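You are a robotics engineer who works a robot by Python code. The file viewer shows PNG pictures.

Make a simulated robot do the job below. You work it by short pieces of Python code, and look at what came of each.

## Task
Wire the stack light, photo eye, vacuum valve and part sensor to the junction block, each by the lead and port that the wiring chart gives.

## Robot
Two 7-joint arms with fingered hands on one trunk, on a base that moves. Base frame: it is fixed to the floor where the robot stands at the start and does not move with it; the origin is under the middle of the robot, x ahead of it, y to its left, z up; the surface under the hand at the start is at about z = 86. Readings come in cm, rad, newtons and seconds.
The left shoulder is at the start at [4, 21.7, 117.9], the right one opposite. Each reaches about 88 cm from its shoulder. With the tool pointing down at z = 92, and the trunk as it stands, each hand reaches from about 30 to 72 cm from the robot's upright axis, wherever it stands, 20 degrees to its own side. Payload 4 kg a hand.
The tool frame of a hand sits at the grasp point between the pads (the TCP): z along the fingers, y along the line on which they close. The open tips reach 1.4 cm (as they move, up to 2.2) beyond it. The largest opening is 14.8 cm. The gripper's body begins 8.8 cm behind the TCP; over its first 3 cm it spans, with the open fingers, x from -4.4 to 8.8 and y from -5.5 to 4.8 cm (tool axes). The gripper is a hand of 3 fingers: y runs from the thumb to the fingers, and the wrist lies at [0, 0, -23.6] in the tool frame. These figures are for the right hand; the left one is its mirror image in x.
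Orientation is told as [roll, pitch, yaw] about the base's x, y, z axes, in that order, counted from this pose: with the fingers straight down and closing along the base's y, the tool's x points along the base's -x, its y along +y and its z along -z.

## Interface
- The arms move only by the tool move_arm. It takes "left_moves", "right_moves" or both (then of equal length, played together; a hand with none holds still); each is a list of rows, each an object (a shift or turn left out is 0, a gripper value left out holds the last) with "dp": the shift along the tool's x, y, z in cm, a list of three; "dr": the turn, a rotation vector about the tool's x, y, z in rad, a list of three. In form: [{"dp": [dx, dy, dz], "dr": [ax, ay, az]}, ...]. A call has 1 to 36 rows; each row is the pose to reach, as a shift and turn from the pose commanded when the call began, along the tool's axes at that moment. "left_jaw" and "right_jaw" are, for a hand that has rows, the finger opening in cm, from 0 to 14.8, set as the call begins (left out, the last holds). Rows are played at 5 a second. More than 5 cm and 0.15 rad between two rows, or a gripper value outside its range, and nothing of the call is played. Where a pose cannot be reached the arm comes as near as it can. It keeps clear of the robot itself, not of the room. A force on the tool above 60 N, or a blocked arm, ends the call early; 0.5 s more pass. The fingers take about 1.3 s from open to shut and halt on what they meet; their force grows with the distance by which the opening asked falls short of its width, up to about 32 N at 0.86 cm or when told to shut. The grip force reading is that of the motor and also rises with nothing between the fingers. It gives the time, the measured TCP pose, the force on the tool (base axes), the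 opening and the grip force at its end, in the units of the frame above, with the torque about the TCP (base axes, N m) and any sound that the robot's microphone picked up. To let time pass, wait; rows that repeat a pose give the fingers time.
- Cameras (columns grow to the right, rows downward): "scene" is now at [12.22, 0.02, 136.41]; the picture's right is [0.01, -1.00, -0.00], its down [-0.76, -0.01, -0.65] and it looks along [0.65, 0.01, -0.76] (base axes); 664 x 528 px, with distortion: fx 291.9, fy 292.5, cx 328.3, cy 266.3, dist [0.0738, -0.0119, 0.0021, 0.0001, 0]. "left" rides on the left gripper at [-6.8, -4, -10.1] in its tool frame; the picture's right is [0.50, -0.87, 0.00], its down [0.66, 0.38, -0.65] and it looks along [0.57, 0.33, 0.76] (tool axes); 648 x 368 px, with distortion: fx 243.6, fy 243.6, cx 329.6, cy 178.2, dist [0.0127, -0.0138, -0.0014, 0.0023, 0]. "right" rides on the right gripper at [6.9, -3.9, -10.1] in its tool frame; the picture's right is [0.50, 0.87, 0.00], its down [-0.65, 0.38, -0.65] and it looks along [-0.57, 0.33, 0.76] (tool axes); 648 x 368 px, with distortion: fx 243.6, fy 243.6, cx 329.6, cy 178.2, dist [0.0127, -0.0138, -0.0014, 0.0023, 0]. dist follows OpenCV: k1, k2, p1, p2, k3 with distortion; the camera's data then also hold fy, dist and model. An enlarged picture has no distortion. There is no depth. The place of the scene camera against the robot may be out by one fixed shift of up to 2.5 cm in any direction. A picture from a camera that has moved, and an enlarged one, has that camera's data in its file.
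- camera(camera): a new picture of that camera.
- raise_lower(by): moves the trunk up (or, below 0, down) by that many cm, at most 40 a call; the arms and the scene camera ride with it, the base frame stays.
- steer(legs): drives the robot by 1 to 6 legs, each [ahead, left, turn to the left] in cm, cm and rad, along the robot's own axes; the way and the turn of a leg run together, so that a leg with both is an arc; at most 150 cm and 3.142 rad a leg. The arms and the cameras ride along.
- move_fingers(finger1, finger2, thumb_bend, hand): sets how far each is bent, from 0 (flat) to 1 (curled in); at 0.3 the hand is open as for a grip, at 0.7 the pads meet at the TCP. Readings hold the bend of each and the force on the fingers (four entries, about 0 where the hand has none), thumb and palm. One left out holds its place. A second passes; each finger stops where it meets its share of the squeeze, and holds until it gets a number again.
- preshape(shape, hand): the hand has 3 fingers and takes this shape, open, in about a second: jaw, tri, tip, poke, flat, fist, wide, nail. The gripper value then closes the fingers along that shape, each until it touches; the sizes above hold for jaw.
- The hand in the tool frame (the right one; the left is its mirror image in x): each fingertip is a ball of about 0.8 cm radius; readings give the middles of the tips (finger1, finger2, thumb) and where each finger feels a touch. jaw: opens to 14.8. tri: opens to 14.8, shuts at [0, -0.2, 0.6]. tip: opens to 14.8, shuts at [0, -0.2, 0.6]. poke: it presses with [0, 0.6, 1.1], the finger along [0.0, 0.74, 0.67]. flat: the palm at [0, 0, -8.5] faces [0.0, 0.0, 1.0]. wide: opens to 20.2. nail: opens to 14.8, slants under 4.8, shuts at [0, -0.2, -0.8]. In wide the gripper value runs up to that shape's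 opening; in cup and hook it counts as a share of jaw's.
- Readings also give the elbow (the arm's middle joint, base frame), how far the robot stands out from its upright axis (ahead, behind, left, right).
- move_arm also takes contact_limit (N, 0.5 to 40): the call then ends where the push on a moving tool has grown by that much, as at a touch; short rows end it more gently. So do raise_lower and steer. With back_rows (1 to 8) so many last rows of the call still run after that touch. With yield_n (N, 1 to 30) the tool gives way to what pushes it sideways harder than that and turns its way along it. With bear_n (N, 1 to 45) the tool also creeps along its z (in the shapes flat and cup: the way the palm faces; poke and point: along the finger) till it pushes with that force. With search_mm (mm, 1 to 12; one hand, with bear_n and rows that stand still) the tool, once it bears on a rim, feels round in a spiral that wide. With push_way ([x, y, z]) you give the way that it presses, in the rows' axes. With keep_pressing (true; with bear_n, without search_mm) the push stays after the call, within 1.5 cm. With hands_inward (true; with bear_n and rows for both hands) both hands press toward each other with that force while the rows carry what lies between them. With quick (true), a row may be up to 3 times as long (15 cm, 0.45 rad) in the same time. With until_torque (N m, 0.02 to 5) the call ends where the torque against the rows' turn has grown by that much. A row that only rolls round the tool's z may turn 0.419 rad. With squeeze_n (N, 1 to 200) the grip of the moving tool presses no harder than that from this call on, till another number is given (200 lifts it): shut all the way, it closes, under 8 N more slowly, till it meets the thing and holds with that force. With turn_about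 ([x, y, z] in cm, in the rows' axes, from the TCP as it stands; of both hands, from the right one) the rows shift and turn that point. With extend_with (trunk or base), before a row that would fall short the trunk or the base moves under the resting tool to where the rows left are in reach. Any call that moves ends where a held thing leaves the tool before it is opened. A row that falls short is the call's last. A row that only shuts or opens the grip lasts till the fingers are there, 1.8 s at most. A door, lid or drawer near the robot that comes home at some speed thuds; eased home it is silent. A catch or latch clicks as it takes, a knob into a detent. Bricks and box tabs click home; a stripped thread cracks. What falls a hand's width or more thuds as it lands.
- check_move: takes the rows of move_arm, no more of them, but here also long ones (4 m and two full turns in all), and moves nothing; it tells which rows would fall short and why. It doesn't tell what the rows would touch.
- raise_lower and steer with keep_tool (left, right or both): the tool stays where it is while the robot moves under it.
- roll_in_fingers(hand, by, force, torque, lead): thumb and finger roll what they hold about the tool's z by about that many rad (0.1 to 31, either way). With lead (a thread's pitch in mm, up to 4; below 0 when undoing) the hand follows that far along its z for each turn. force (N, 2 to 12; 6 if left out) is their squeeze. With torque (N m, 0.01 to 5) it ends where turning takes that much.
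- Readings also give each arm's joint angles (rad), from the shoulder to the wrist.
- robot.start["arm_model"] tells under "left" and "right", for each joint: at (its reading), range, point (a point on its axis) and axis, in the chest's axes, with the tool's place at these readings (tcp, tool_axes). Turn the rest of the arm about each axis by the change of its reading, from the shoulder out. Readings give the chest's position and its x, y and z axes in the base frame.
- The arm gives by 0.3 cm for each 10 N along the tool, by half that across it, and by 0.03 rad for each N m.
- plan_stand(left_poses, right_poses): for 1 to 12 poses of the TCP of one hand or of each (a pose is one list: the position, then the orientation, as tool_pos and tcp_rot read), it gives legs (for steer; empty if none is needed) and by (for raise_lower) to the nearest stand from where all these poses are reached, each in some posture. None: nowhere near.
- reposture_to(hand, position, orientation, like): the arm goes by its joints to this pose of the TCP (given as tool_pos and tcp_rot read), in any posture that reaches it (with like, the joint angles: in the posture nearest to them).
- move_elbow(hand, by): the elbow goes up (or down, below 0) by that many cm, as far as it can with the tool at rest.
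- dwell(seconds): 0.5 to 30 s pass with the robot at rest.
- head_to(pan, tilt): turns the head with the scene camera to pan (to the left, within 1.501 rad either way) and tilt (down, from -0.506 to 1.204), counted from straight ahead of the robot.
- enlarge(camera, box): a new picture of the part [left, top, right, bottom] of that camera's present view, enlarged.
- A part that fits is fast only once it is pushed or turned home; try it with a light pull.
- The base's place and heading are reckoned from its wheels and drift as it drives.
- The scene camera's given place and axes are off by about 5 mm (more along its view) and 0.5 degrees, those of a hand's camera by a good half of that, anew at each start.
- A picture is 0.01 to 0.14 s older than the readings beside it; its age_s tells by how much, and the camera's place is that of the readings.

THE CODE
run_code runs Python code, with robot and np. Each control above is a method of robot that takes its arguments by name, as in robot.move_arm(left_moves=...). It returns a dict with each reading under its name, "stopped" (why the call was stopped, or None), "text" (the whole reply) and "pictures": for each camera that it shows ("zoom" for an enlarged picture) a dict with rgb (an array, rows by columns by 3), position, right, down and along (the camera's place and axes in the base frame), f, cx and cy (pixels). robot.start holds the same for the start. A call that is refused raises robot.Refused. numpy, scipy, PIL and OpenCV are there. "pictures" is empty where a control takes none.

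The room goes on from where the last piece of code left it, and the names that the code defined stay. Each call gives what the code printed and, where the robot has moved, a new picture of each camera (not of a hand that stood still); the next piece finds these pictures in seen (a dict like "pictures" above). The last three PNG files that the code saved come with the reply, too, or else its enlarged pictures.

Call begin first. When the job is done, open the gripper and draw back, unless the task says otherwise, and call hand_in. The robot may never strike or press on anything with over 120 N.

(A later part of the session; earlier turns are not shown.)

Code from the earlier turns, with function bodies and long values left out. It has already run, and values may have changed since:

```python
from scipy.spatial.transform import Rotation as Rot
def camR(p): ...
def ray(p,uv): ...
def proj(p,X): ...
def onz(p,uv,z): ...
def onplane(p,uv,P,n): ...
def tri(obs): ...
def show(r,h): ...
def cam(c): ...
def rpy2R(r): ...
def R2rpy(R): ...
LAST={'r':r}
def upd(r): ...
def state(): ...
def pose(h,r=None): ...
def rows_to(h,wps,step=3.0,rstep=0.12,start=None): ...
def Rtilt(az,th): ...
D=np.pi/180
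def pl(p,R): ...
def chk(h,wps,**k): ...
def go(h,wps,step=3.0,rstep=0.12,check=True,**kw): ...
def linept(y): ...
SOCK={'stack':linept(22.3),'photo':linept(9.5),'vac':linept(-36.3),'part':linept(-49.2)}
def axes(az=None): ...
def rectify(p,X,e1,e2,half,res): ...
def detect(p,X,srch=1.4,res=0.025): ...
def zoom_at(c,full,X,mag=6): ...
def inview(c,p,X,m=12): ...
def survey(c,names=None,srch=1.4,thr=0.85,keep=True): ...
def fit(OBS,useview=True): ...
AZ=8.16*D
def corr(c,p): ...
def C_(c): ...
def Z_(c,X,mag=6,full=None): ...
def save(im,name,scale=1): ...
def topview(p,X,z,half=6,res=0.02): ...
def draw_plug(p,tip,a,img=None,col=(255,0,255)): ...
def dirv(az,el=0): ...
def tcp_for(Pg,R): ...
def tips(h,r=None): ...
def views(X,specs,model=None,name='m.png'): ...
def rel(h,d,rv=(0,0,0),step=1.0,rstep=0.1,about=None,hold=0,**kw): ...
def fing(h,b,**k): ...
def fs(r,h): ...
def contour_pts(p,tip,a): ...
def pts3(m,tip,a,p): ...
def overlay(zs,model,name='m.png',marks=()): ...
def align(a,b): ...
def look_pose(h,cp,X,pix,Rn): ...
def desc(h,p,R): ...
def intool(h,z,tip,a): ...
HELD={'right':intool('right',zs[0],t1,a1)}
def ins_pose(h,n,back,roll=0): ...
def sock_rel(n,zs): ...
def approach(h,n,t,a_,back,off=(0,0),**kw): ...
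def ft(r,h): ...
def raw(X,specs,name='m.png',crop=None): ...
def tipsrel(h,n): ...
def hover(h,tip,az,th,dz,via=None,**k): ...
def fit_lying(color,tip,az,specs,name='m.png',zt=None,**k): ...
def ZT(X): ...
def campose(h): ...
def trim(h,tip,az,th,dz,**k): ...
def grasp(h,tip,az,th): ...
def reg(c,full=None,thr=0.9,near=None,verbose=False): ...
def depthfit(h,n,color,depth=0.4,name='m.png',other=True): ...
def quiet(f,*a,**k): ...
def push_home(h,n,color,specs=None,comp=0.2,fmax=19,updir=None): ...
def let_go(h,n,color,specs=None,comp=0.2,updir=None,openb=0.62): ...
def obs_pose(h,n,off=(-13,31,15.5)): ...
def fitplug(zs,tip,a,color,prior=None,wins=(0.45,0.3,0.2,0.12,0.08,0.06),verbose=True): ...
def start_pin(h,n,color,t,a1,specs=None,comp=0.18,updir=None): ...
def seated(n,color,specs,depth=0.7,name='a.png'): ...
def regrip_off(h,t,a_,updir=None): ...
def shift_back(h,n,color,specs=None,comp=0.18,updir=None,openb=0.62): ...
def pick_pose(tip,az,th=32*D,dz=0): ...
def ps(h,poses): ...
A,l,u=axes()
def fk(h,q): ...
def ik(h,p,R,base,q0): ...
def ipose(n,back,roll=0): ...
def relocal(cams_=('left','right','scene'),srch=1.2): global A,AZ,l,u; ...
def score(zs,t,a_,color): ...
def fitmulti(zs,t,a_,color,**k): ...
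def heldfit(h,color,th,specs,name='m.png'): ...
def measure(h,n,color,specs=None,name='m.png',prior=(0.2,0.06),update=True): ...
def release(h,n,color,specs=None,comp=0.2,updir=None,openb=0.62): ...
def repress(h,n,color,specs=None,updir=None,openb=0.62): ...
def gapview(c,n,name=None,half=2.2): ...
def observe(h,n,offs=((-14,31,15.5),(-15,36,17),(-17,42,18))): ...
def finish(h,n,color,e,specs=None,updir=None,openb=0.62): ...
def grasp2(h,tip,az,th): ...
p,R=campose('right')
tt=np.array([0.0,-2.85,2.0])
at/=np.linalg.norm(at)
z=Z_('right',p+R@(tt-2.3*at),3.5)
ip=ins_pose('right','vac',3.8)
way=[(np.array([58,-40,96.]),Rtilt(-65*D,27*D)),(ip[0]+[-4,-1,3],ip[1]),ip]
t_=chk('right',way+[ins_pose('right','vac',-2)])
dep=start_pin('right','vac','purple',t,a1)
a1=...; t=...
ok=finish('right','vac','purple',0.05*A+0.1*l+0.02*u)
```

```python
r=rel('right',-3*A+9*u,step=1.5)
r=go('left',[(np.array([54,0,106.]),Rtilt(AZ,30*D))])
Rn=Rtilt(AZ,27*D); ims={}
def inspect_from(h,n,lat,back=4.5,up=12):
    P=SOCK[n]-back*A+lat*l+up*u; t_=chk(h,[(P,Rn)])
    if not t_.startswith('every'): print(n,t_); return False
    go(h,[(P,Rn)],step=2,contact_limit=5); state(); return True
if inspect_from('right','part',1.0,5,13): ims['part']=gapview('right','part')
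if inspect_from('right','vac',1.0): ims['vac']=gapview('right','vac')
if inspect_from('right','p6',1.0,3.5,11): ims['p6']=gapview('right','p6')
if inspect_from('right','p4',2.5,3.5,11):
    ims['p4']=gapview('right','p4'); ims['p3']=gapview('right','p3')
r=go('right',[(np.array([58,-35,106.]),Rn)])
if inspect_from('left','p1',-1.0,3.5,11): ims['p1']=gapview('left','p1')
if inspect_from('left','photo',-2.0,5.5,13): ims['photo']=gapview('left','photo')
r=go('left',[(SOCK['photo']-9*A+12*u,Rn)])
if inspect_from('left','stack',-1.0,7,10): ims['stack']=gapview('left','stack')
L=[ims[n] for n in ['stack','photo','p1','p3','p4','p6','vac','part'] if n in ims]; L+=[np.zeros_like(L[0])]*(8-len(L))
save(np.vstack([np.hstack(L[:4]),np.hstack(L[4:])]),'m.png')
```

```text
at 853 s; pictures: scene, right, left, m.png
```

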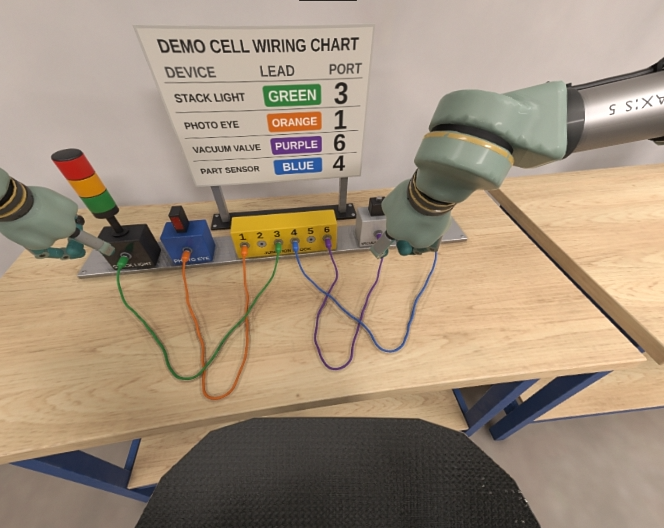

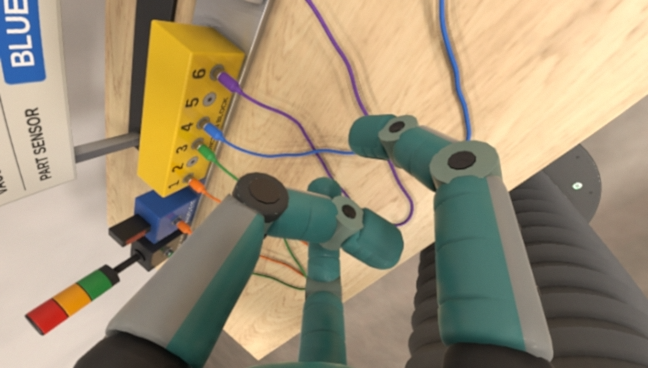

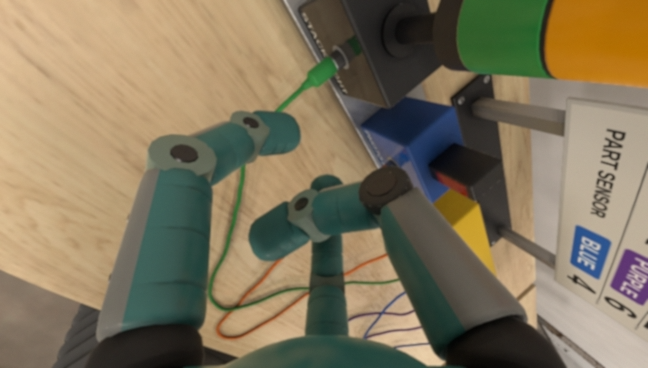

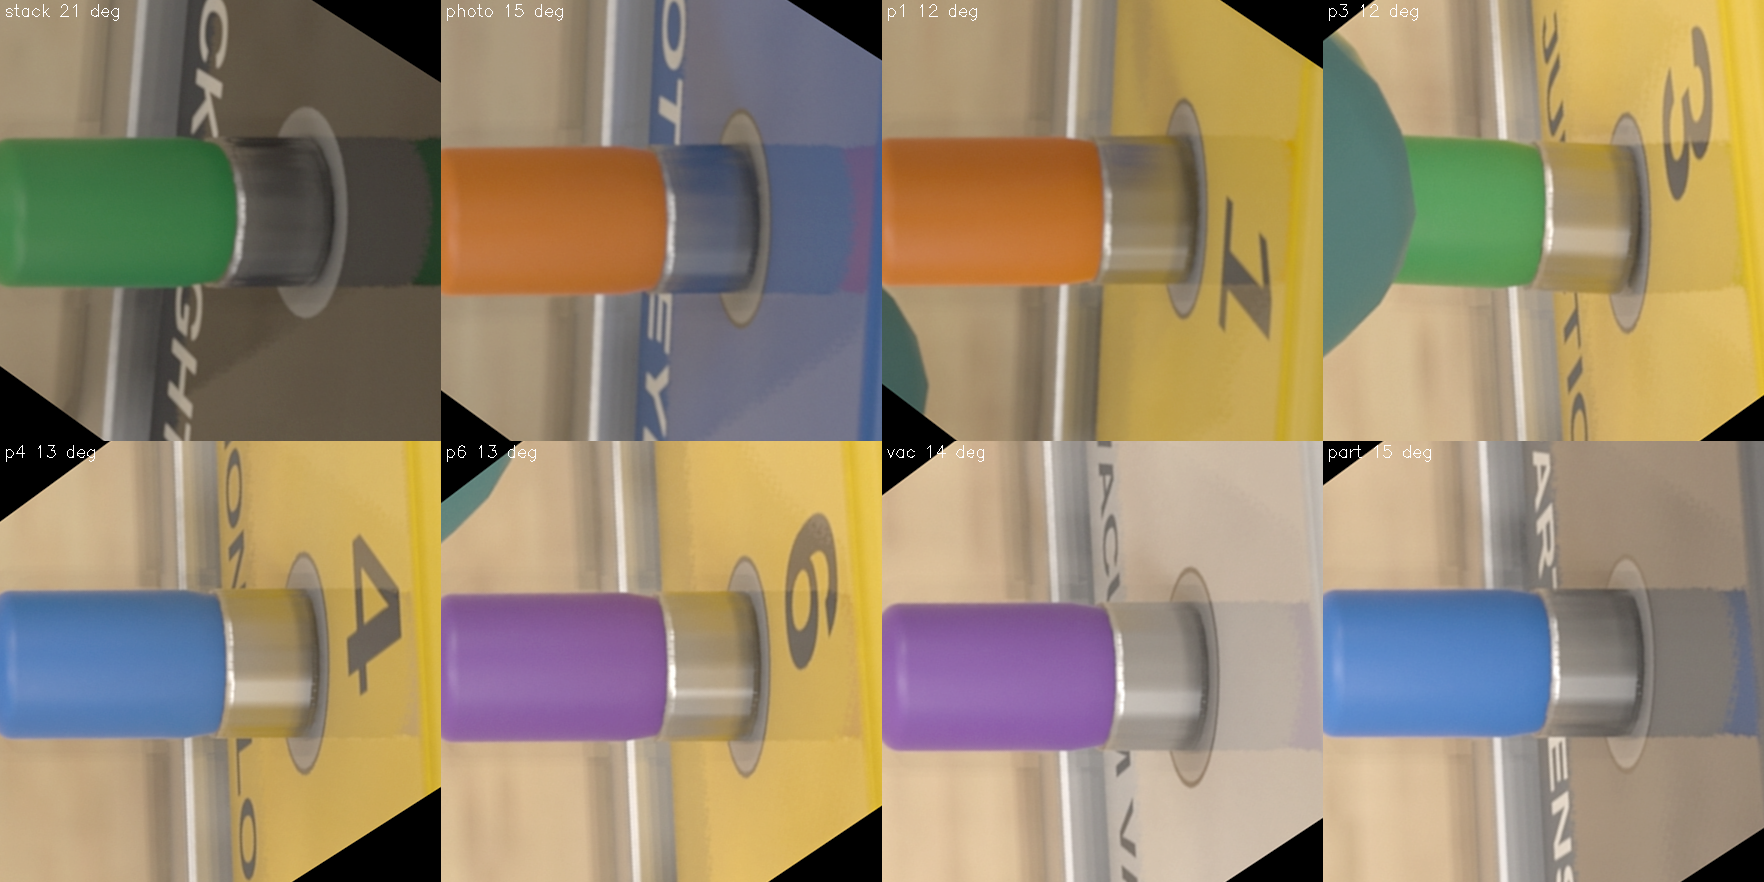

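```python
r=go('left',[(SOCK['photo']-13*A+13*u,Rn)])
observe('right','p3',offs=((-13,26,23),(-15,30,24)))
RL=-22*D; UL=Rot.from_rotvec(A*RL).apply(u); Rr=Rot.from_rotvec(A*RL).as_matrix()@Rtilt(AZ,26*D)
tail=SOCK['p3']+(0.92-4.62)*A+0.2*u; P=tail+0.8*UL
wps=[(P-4*A+8*UL,Rr),(P-0.8*A+4*UL,Rr)]
t_=chk('left',wps+[(P+1.5*A,Rr)]); print(t_)
if t_.startswith('every'):
    r=fing('left',0.622); r=go('left',wps,step=2); r=go('left',[(P-0.8*A+1.2*UL,Rr)],step=0.7,contact_limit=2); state()
    t,a1=seated('p3','green',[('left',4),('right',6)],0.9); e=regrip_off('left',t,a1,UL)
    d=t-4.62*a1+0.8*UL-pose('left')[0]; print('by tcp',np.round([d@A,d@l,d@u],2))
```

```text
right tcp [ 64.271 -28.132 108.626] z [ 0.481  0.575 -0.662] wrist [ 52.921 -41.703 124.246] cam [ 64.869 -39.004 114.643]
(-13, 26, 23) -8 30
every row is in reach
left fingertips at the last pose, as now bent (base frame): [[70.7, -10.0, 90.9], [71.3, -13.7, 92.3], [67.5, -11.2, 94.6]]
fit tip [ 74.907 -11.289  91.597] az 7.2 el -3.2 n [25, 39] med 0.011
depth 0.90 [0.95 0.91] [np.True_, np.True_] left -0.01 up -0.05 yaw -1.0 el -3.2
regrip offset [ 0.98 -0.34 -1.17]
by tcp [ 0.92 -0.39 -1.05]
at 864 s; pictures: scene, right, left, a.png
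```

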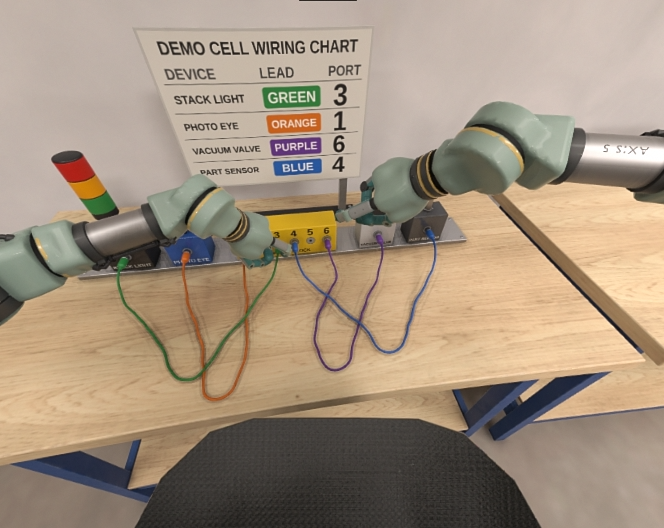

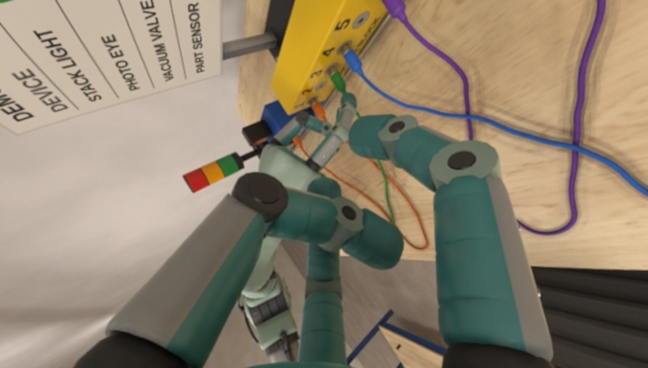

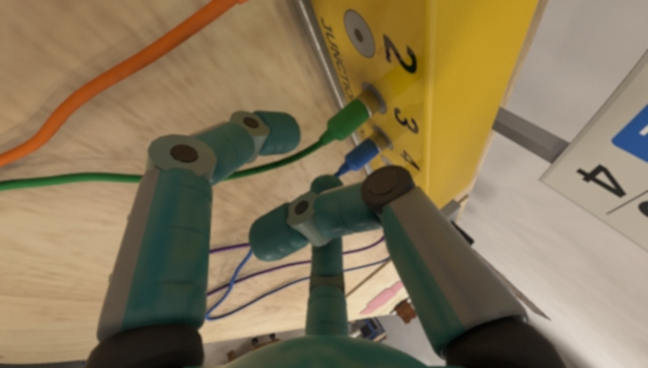

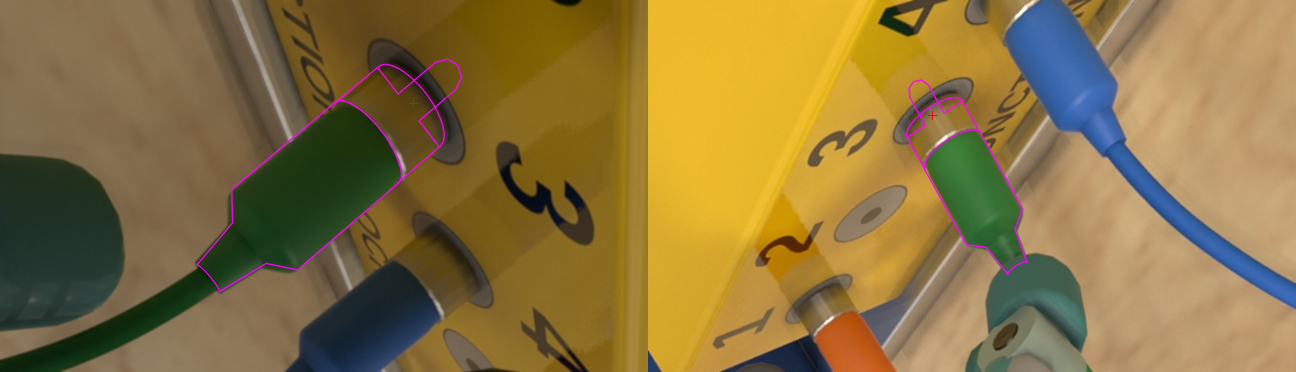

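```python
h='left'; specs=[('left',4),('right',6)]
d=0.9*A-0.37*l-1.05*u
r=rel(h,d,step=0.3,hold=1,contact_limit=2.5)
for b in [0.68,0.73,0.75]:
    r=fing(h,b); ft(r,h)
if min(r[h+'_finger forces'][:2])>4:
    for i in range(9):
        t,a_=quiet(seated,'p3','green',specs,0.9); yaw=np.arctan2(a_[1],a_[0])-AZ; el=np.arcsin(a_[2]); F=np.array(LAST['r'].get(h+'_mean force'))@A
        print('   depth %.2f yaw %.1f el %.1f F %.1f'%((t-SOCK['p3'])@A,yaw/D,el/D,F))
        if F<-13: break
        c=np.clip(np.array([yaw,el])*3.8*0.8,-0.2,0.2); fw=0.3 if max(abs(yaw),abs(el))<2.5*D else 0.0
        r=rel(h,fw*A+0.2*fw*UL+c[0]*l+c[1]*u,step=0.12,hold=3); ft(r,h)
```

```text
F a,l,u [-0.3 -0.2 -0. ] p a,l,u [ 68.03 -21.49  92.64] ff [0.9, 1.1] tips [[-1.12, 0.62, 0.58], [0.88, 0.48, 0.58]] []
F a,l,u [-3.4 -0.6  0.4] p a,l,u [ 67.84 -21.49  92.64] ff [8.9, 11.0] tips [[-1.04, 0.35, 0.6], [0.53, 0.23, 0.27]] []
F a,l,u [-3.9 -0.8  0.2] p a,l,u [ 67.85 -21.53  92.64] ff [8.7, 11.2] tips [[-1.15, 0.31, 0.47], [0.55, 0.2, 0.15]] []
   depth 0.96 yaw -4.7 el -2.1 F -3.9
F a,l,u [-4.1  0.3  0.2] p a,l,u [ 67.84 -21.59  92.54] ff [9.8, 11.6] tips [[-1.15, 0.31, 0.47], [0.35, 0.31, 0.24]] []
   depth 0.96 yaw -3.6 el -0.1 F -4.1
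F a,l,u [-4.7  0.7  0.2] p a,l,u [ 67.8  -21.81  92.48] ff [10.2, 11.5] tips [[-1.28, 0.28, 0.46], [0.35, 0.31, 0.24]] []
   depth 0.92 yaw -1.1 el 1.2 F -4.7
F a,l,u [-5.9  0.5  0. ] p a,l,u [ 68.07 -21.94  92.7 ] ff [11.1, 12.7] tips [[-1.22, 0.18, 0.57], [0.25, 0.5, 0.26]] []
   depth 0.92 yaw -1.2 el 1.3 F -5.9
F a,l,u [-10.5   0.6  -0.8] p a,l,u [ 68.05 -21.88  92.67] ff [10.1, 11.7] tips [[-1.03, 0.27, 0.55], [0.71, -0.11, 0.2]] []
   depth 0.92 yaw 1.4 el -0.8 F -10.5
F a,l,u [-14.2   0.4   0.2] p a,l,u [ 68.22 -21.92  92.68] ff [11.3, 13.8] tips [[-1.13, 0.4, 0.5], [0.65, 0.04, 0.23]] []
   depth 0.88 yaw 1.5 el -0.5 F -14.2
at 877 s; pictures: scene, left, a.png
```

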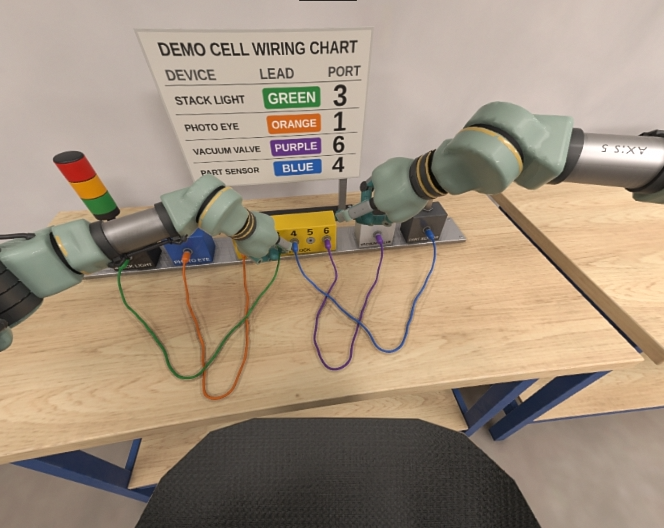

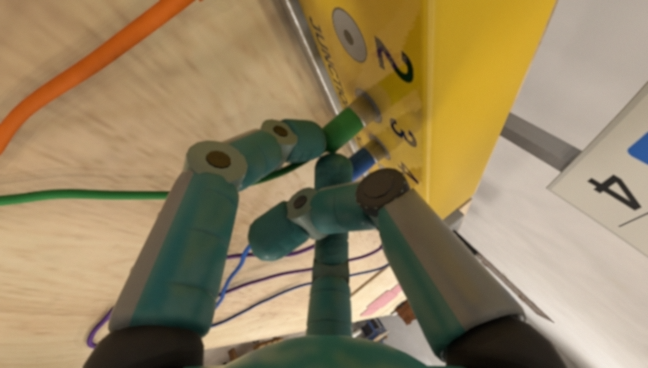

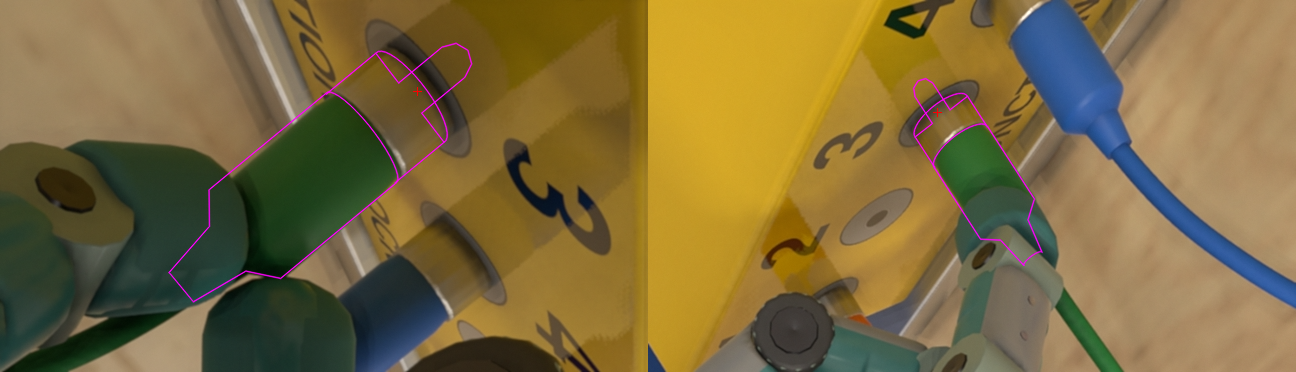

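```python
release('left','p3','green',updir=UL,openb=0.625)
r=rel('left',-2.5*A+6*UL,step=1.5)
r=go('right',[(np.array([54,-42,108.]),Rn)])
r=go('left',[(SOCK['p3']-5*A+2*l+11*u,Rn)],step=2)
inspect_from('left','p3',0.0,0.6,10)
ims=[gapview('left',n) for n in ['p3','p4']]
inspect_from('left','p1',-1.0,0.6,10); ims.insert(0,gapview('left','p1'))
save(np.hstack(ims),'m.png',1.3)
```

```text
F a,l,u [-7.5 -0.6  0.2] p a,l,u [ 67.9  -21.98  92.47] ff [8.4, 10.1] tips [[-1.04, 0.14, 0.43], [0.73, -0.26, 0.25]] []
F a,l,u [-1.2 -0.  -0.1] p a,l,u [ 68.11 -21.95  92.74] ff [0.0, 0.1] tips [[-2.04, 1.06, 0.66], [2.01, 1.08, 0.61]] []
F a,l,u [0.6 0.1 0. ] p a,l,u [ 67.15 -21.39  94.04] ff [0.0, 0.0] tips [[-2.04, 1.06, 0.66], [2.01, 1.08, 0.61]] []
fit tip [ 74.914 -11.261  91.621] az 10.3 el -0.9 n [24, 33] med 0.012
depth 0.91 [0.95 0.99] [np.True_, np.True_] left 0.02 up -0.02 yaw 2.1 el -0.9
at 894 s; pictures: scene, right, left, a.png, m.png
```

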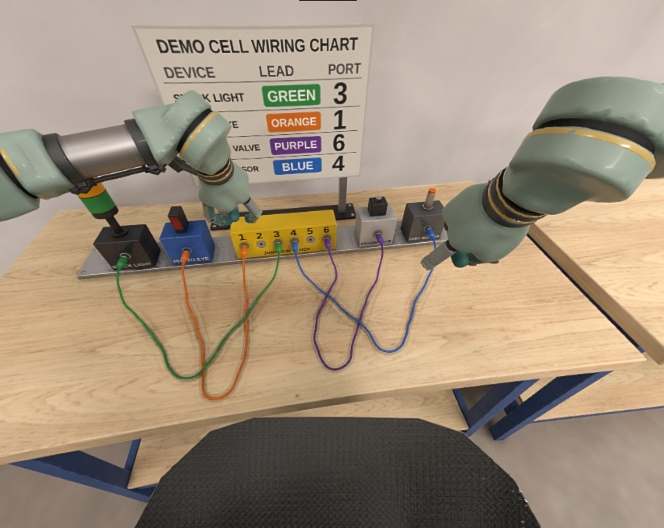

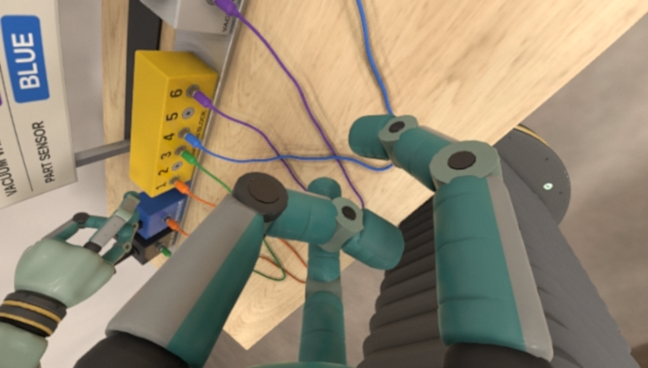

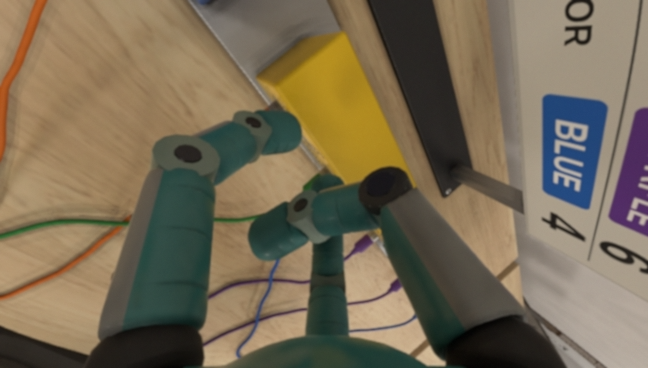

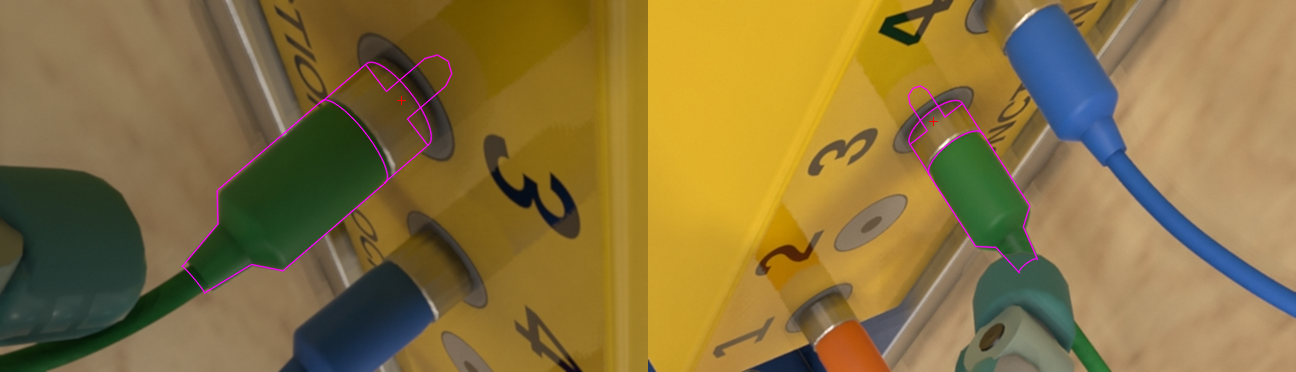

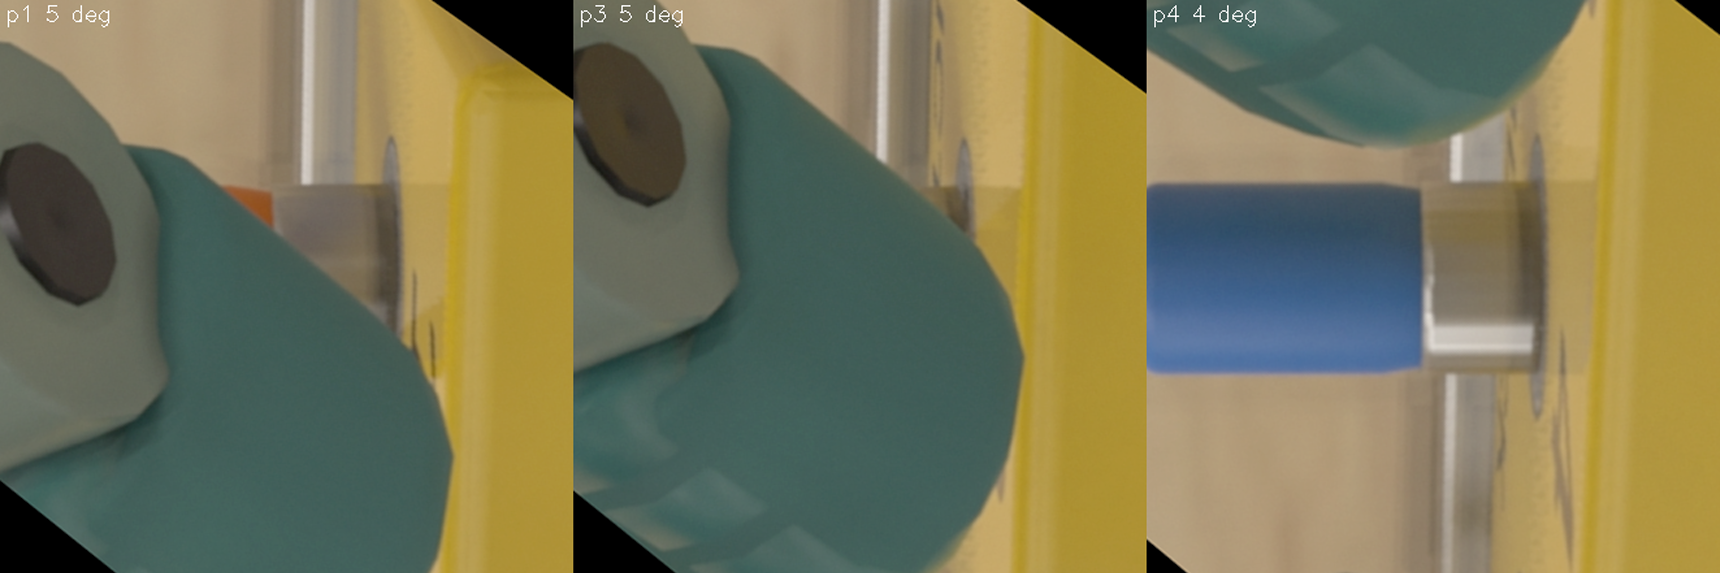

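```python
inspect_from('left','p3',4.0,0.6,10)
ims=[gapview('left',n) for n in ['p1','p3']]
inspect_from('left','p4',4.0,0.6,10); ims.append(gapview('left','p4'))
save(np.hstack(ims),'m.png',1.3)
r=rel('left',-12*A+4*u,step=2)
r=go('left',[(np.array([48,8,113.]),Rtilt(0,20*D))])
r=go('right',[(np.array([50,-56,113.]),Rtilt(0,20*D))])
r=upd(robot.preshape(shape='jaw',hand='left')); r=upd(robot.preshape(shape='jaw',hand='right'))
r=upd(robot.dwell(seconds=5)); show(r,'left'); show(r,'right')
z1=robot.enlarge(camera='scene',box=[60,140,300,330])['pictures']['zoom']; z2=robot.enlarge(camera='scene',box=[225,140,465,330])['pictures']['zoom']
save(np.hstack([z1['rgb'],z2['rgb']]),'a.png')
```

```text
None pos [48.07, 7.82, 112.96] rot [-0.351, 0.002, 1.569] F [0.1, 0.3, 0.7] T [0.01, 0.03, 0.0] w 14.74 gf 0.0 
   bend [0.3, 0.3, 0.3] tips [[-6.94, 4.13, 0.66], [7.18, 4.12, 0.62], [0.03, -8.24, 0.57]] ff [0.0, 0.1, 0.0, 0.1, 0.0, 0.0]
None pos [50.09, -56.09, 113.1] rot [-0.343, 0.004, 1.571] F [0.4, -0.1, 0.5] T [0.02, 0.05, -0.02] w 14.79 gf 0.1 
   bend [0.3, 0.3, 0.3] tips [[7.04, 4.07, 0.68], [-7.08, 4.05, 0.62], [0.05, -8.21, 0.67]] ff [0.1, 0.0, 0.0, 0.0, 0.0, 0.0]
at 913 s; pictures: scene, right, left, m.png, a.png
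```

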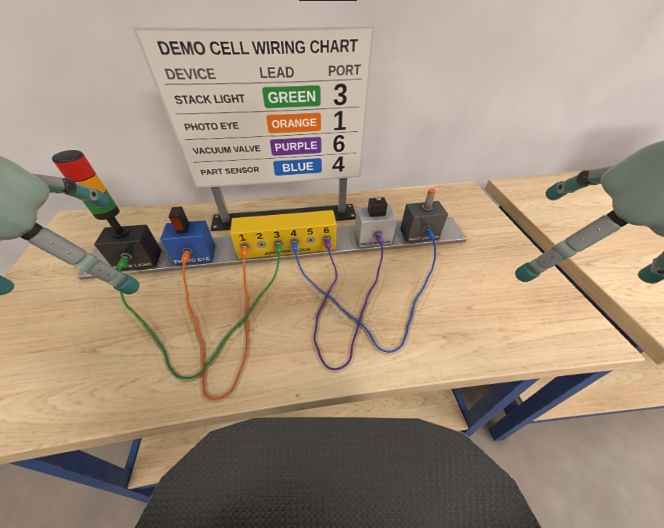

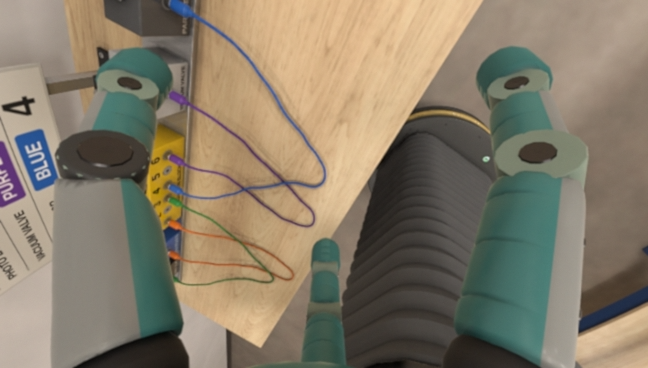

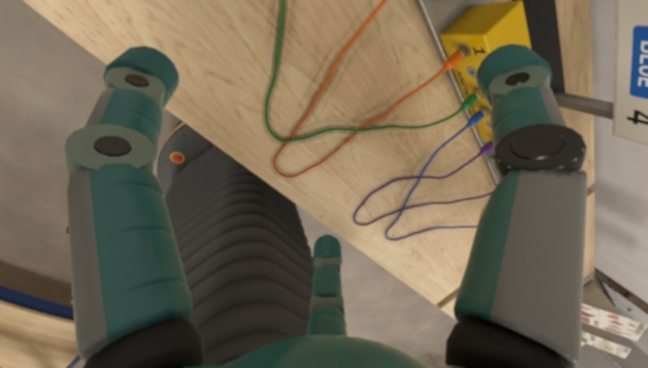

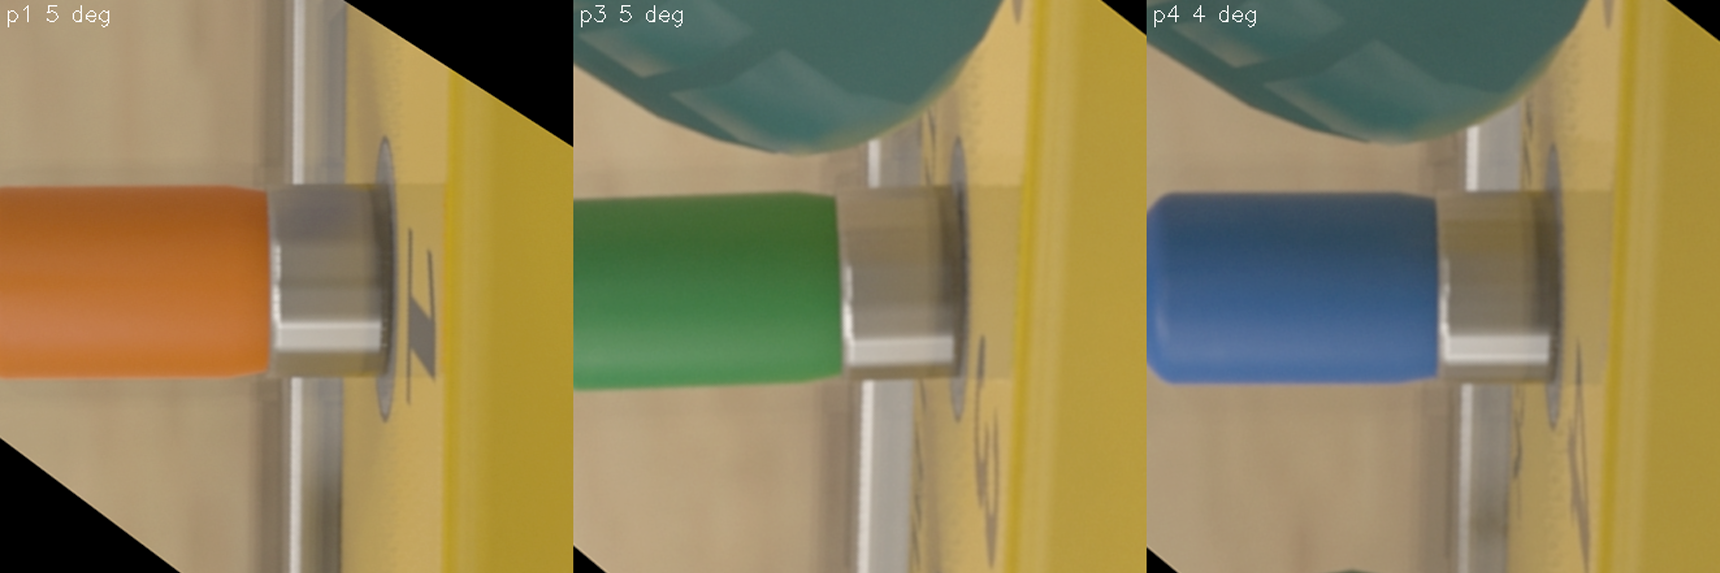

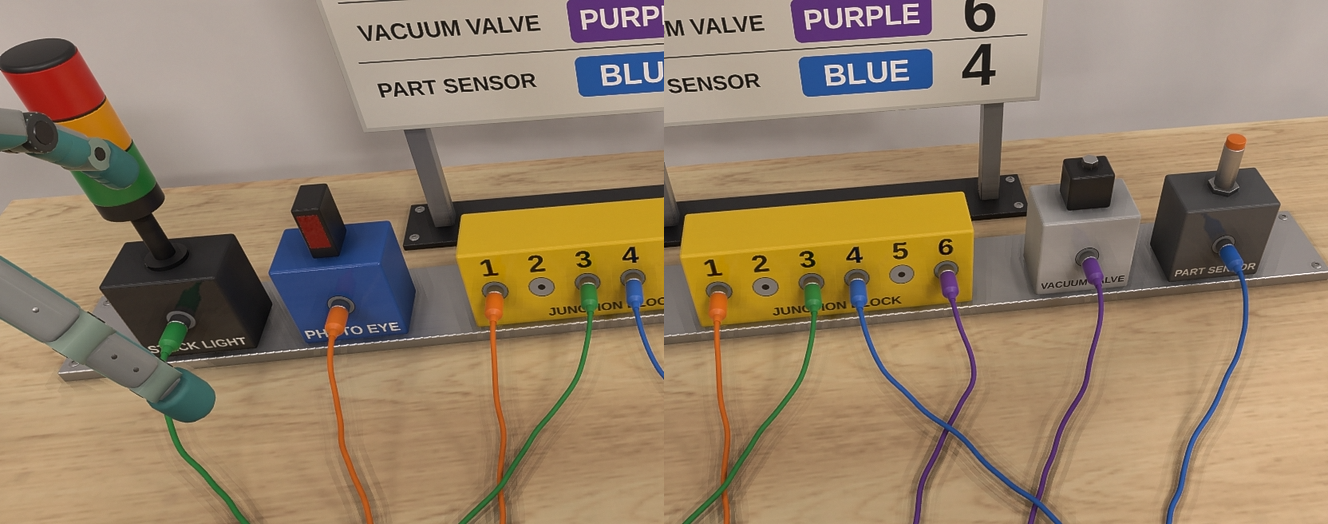

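Request:
hand_in()

```text
Handed in.
```

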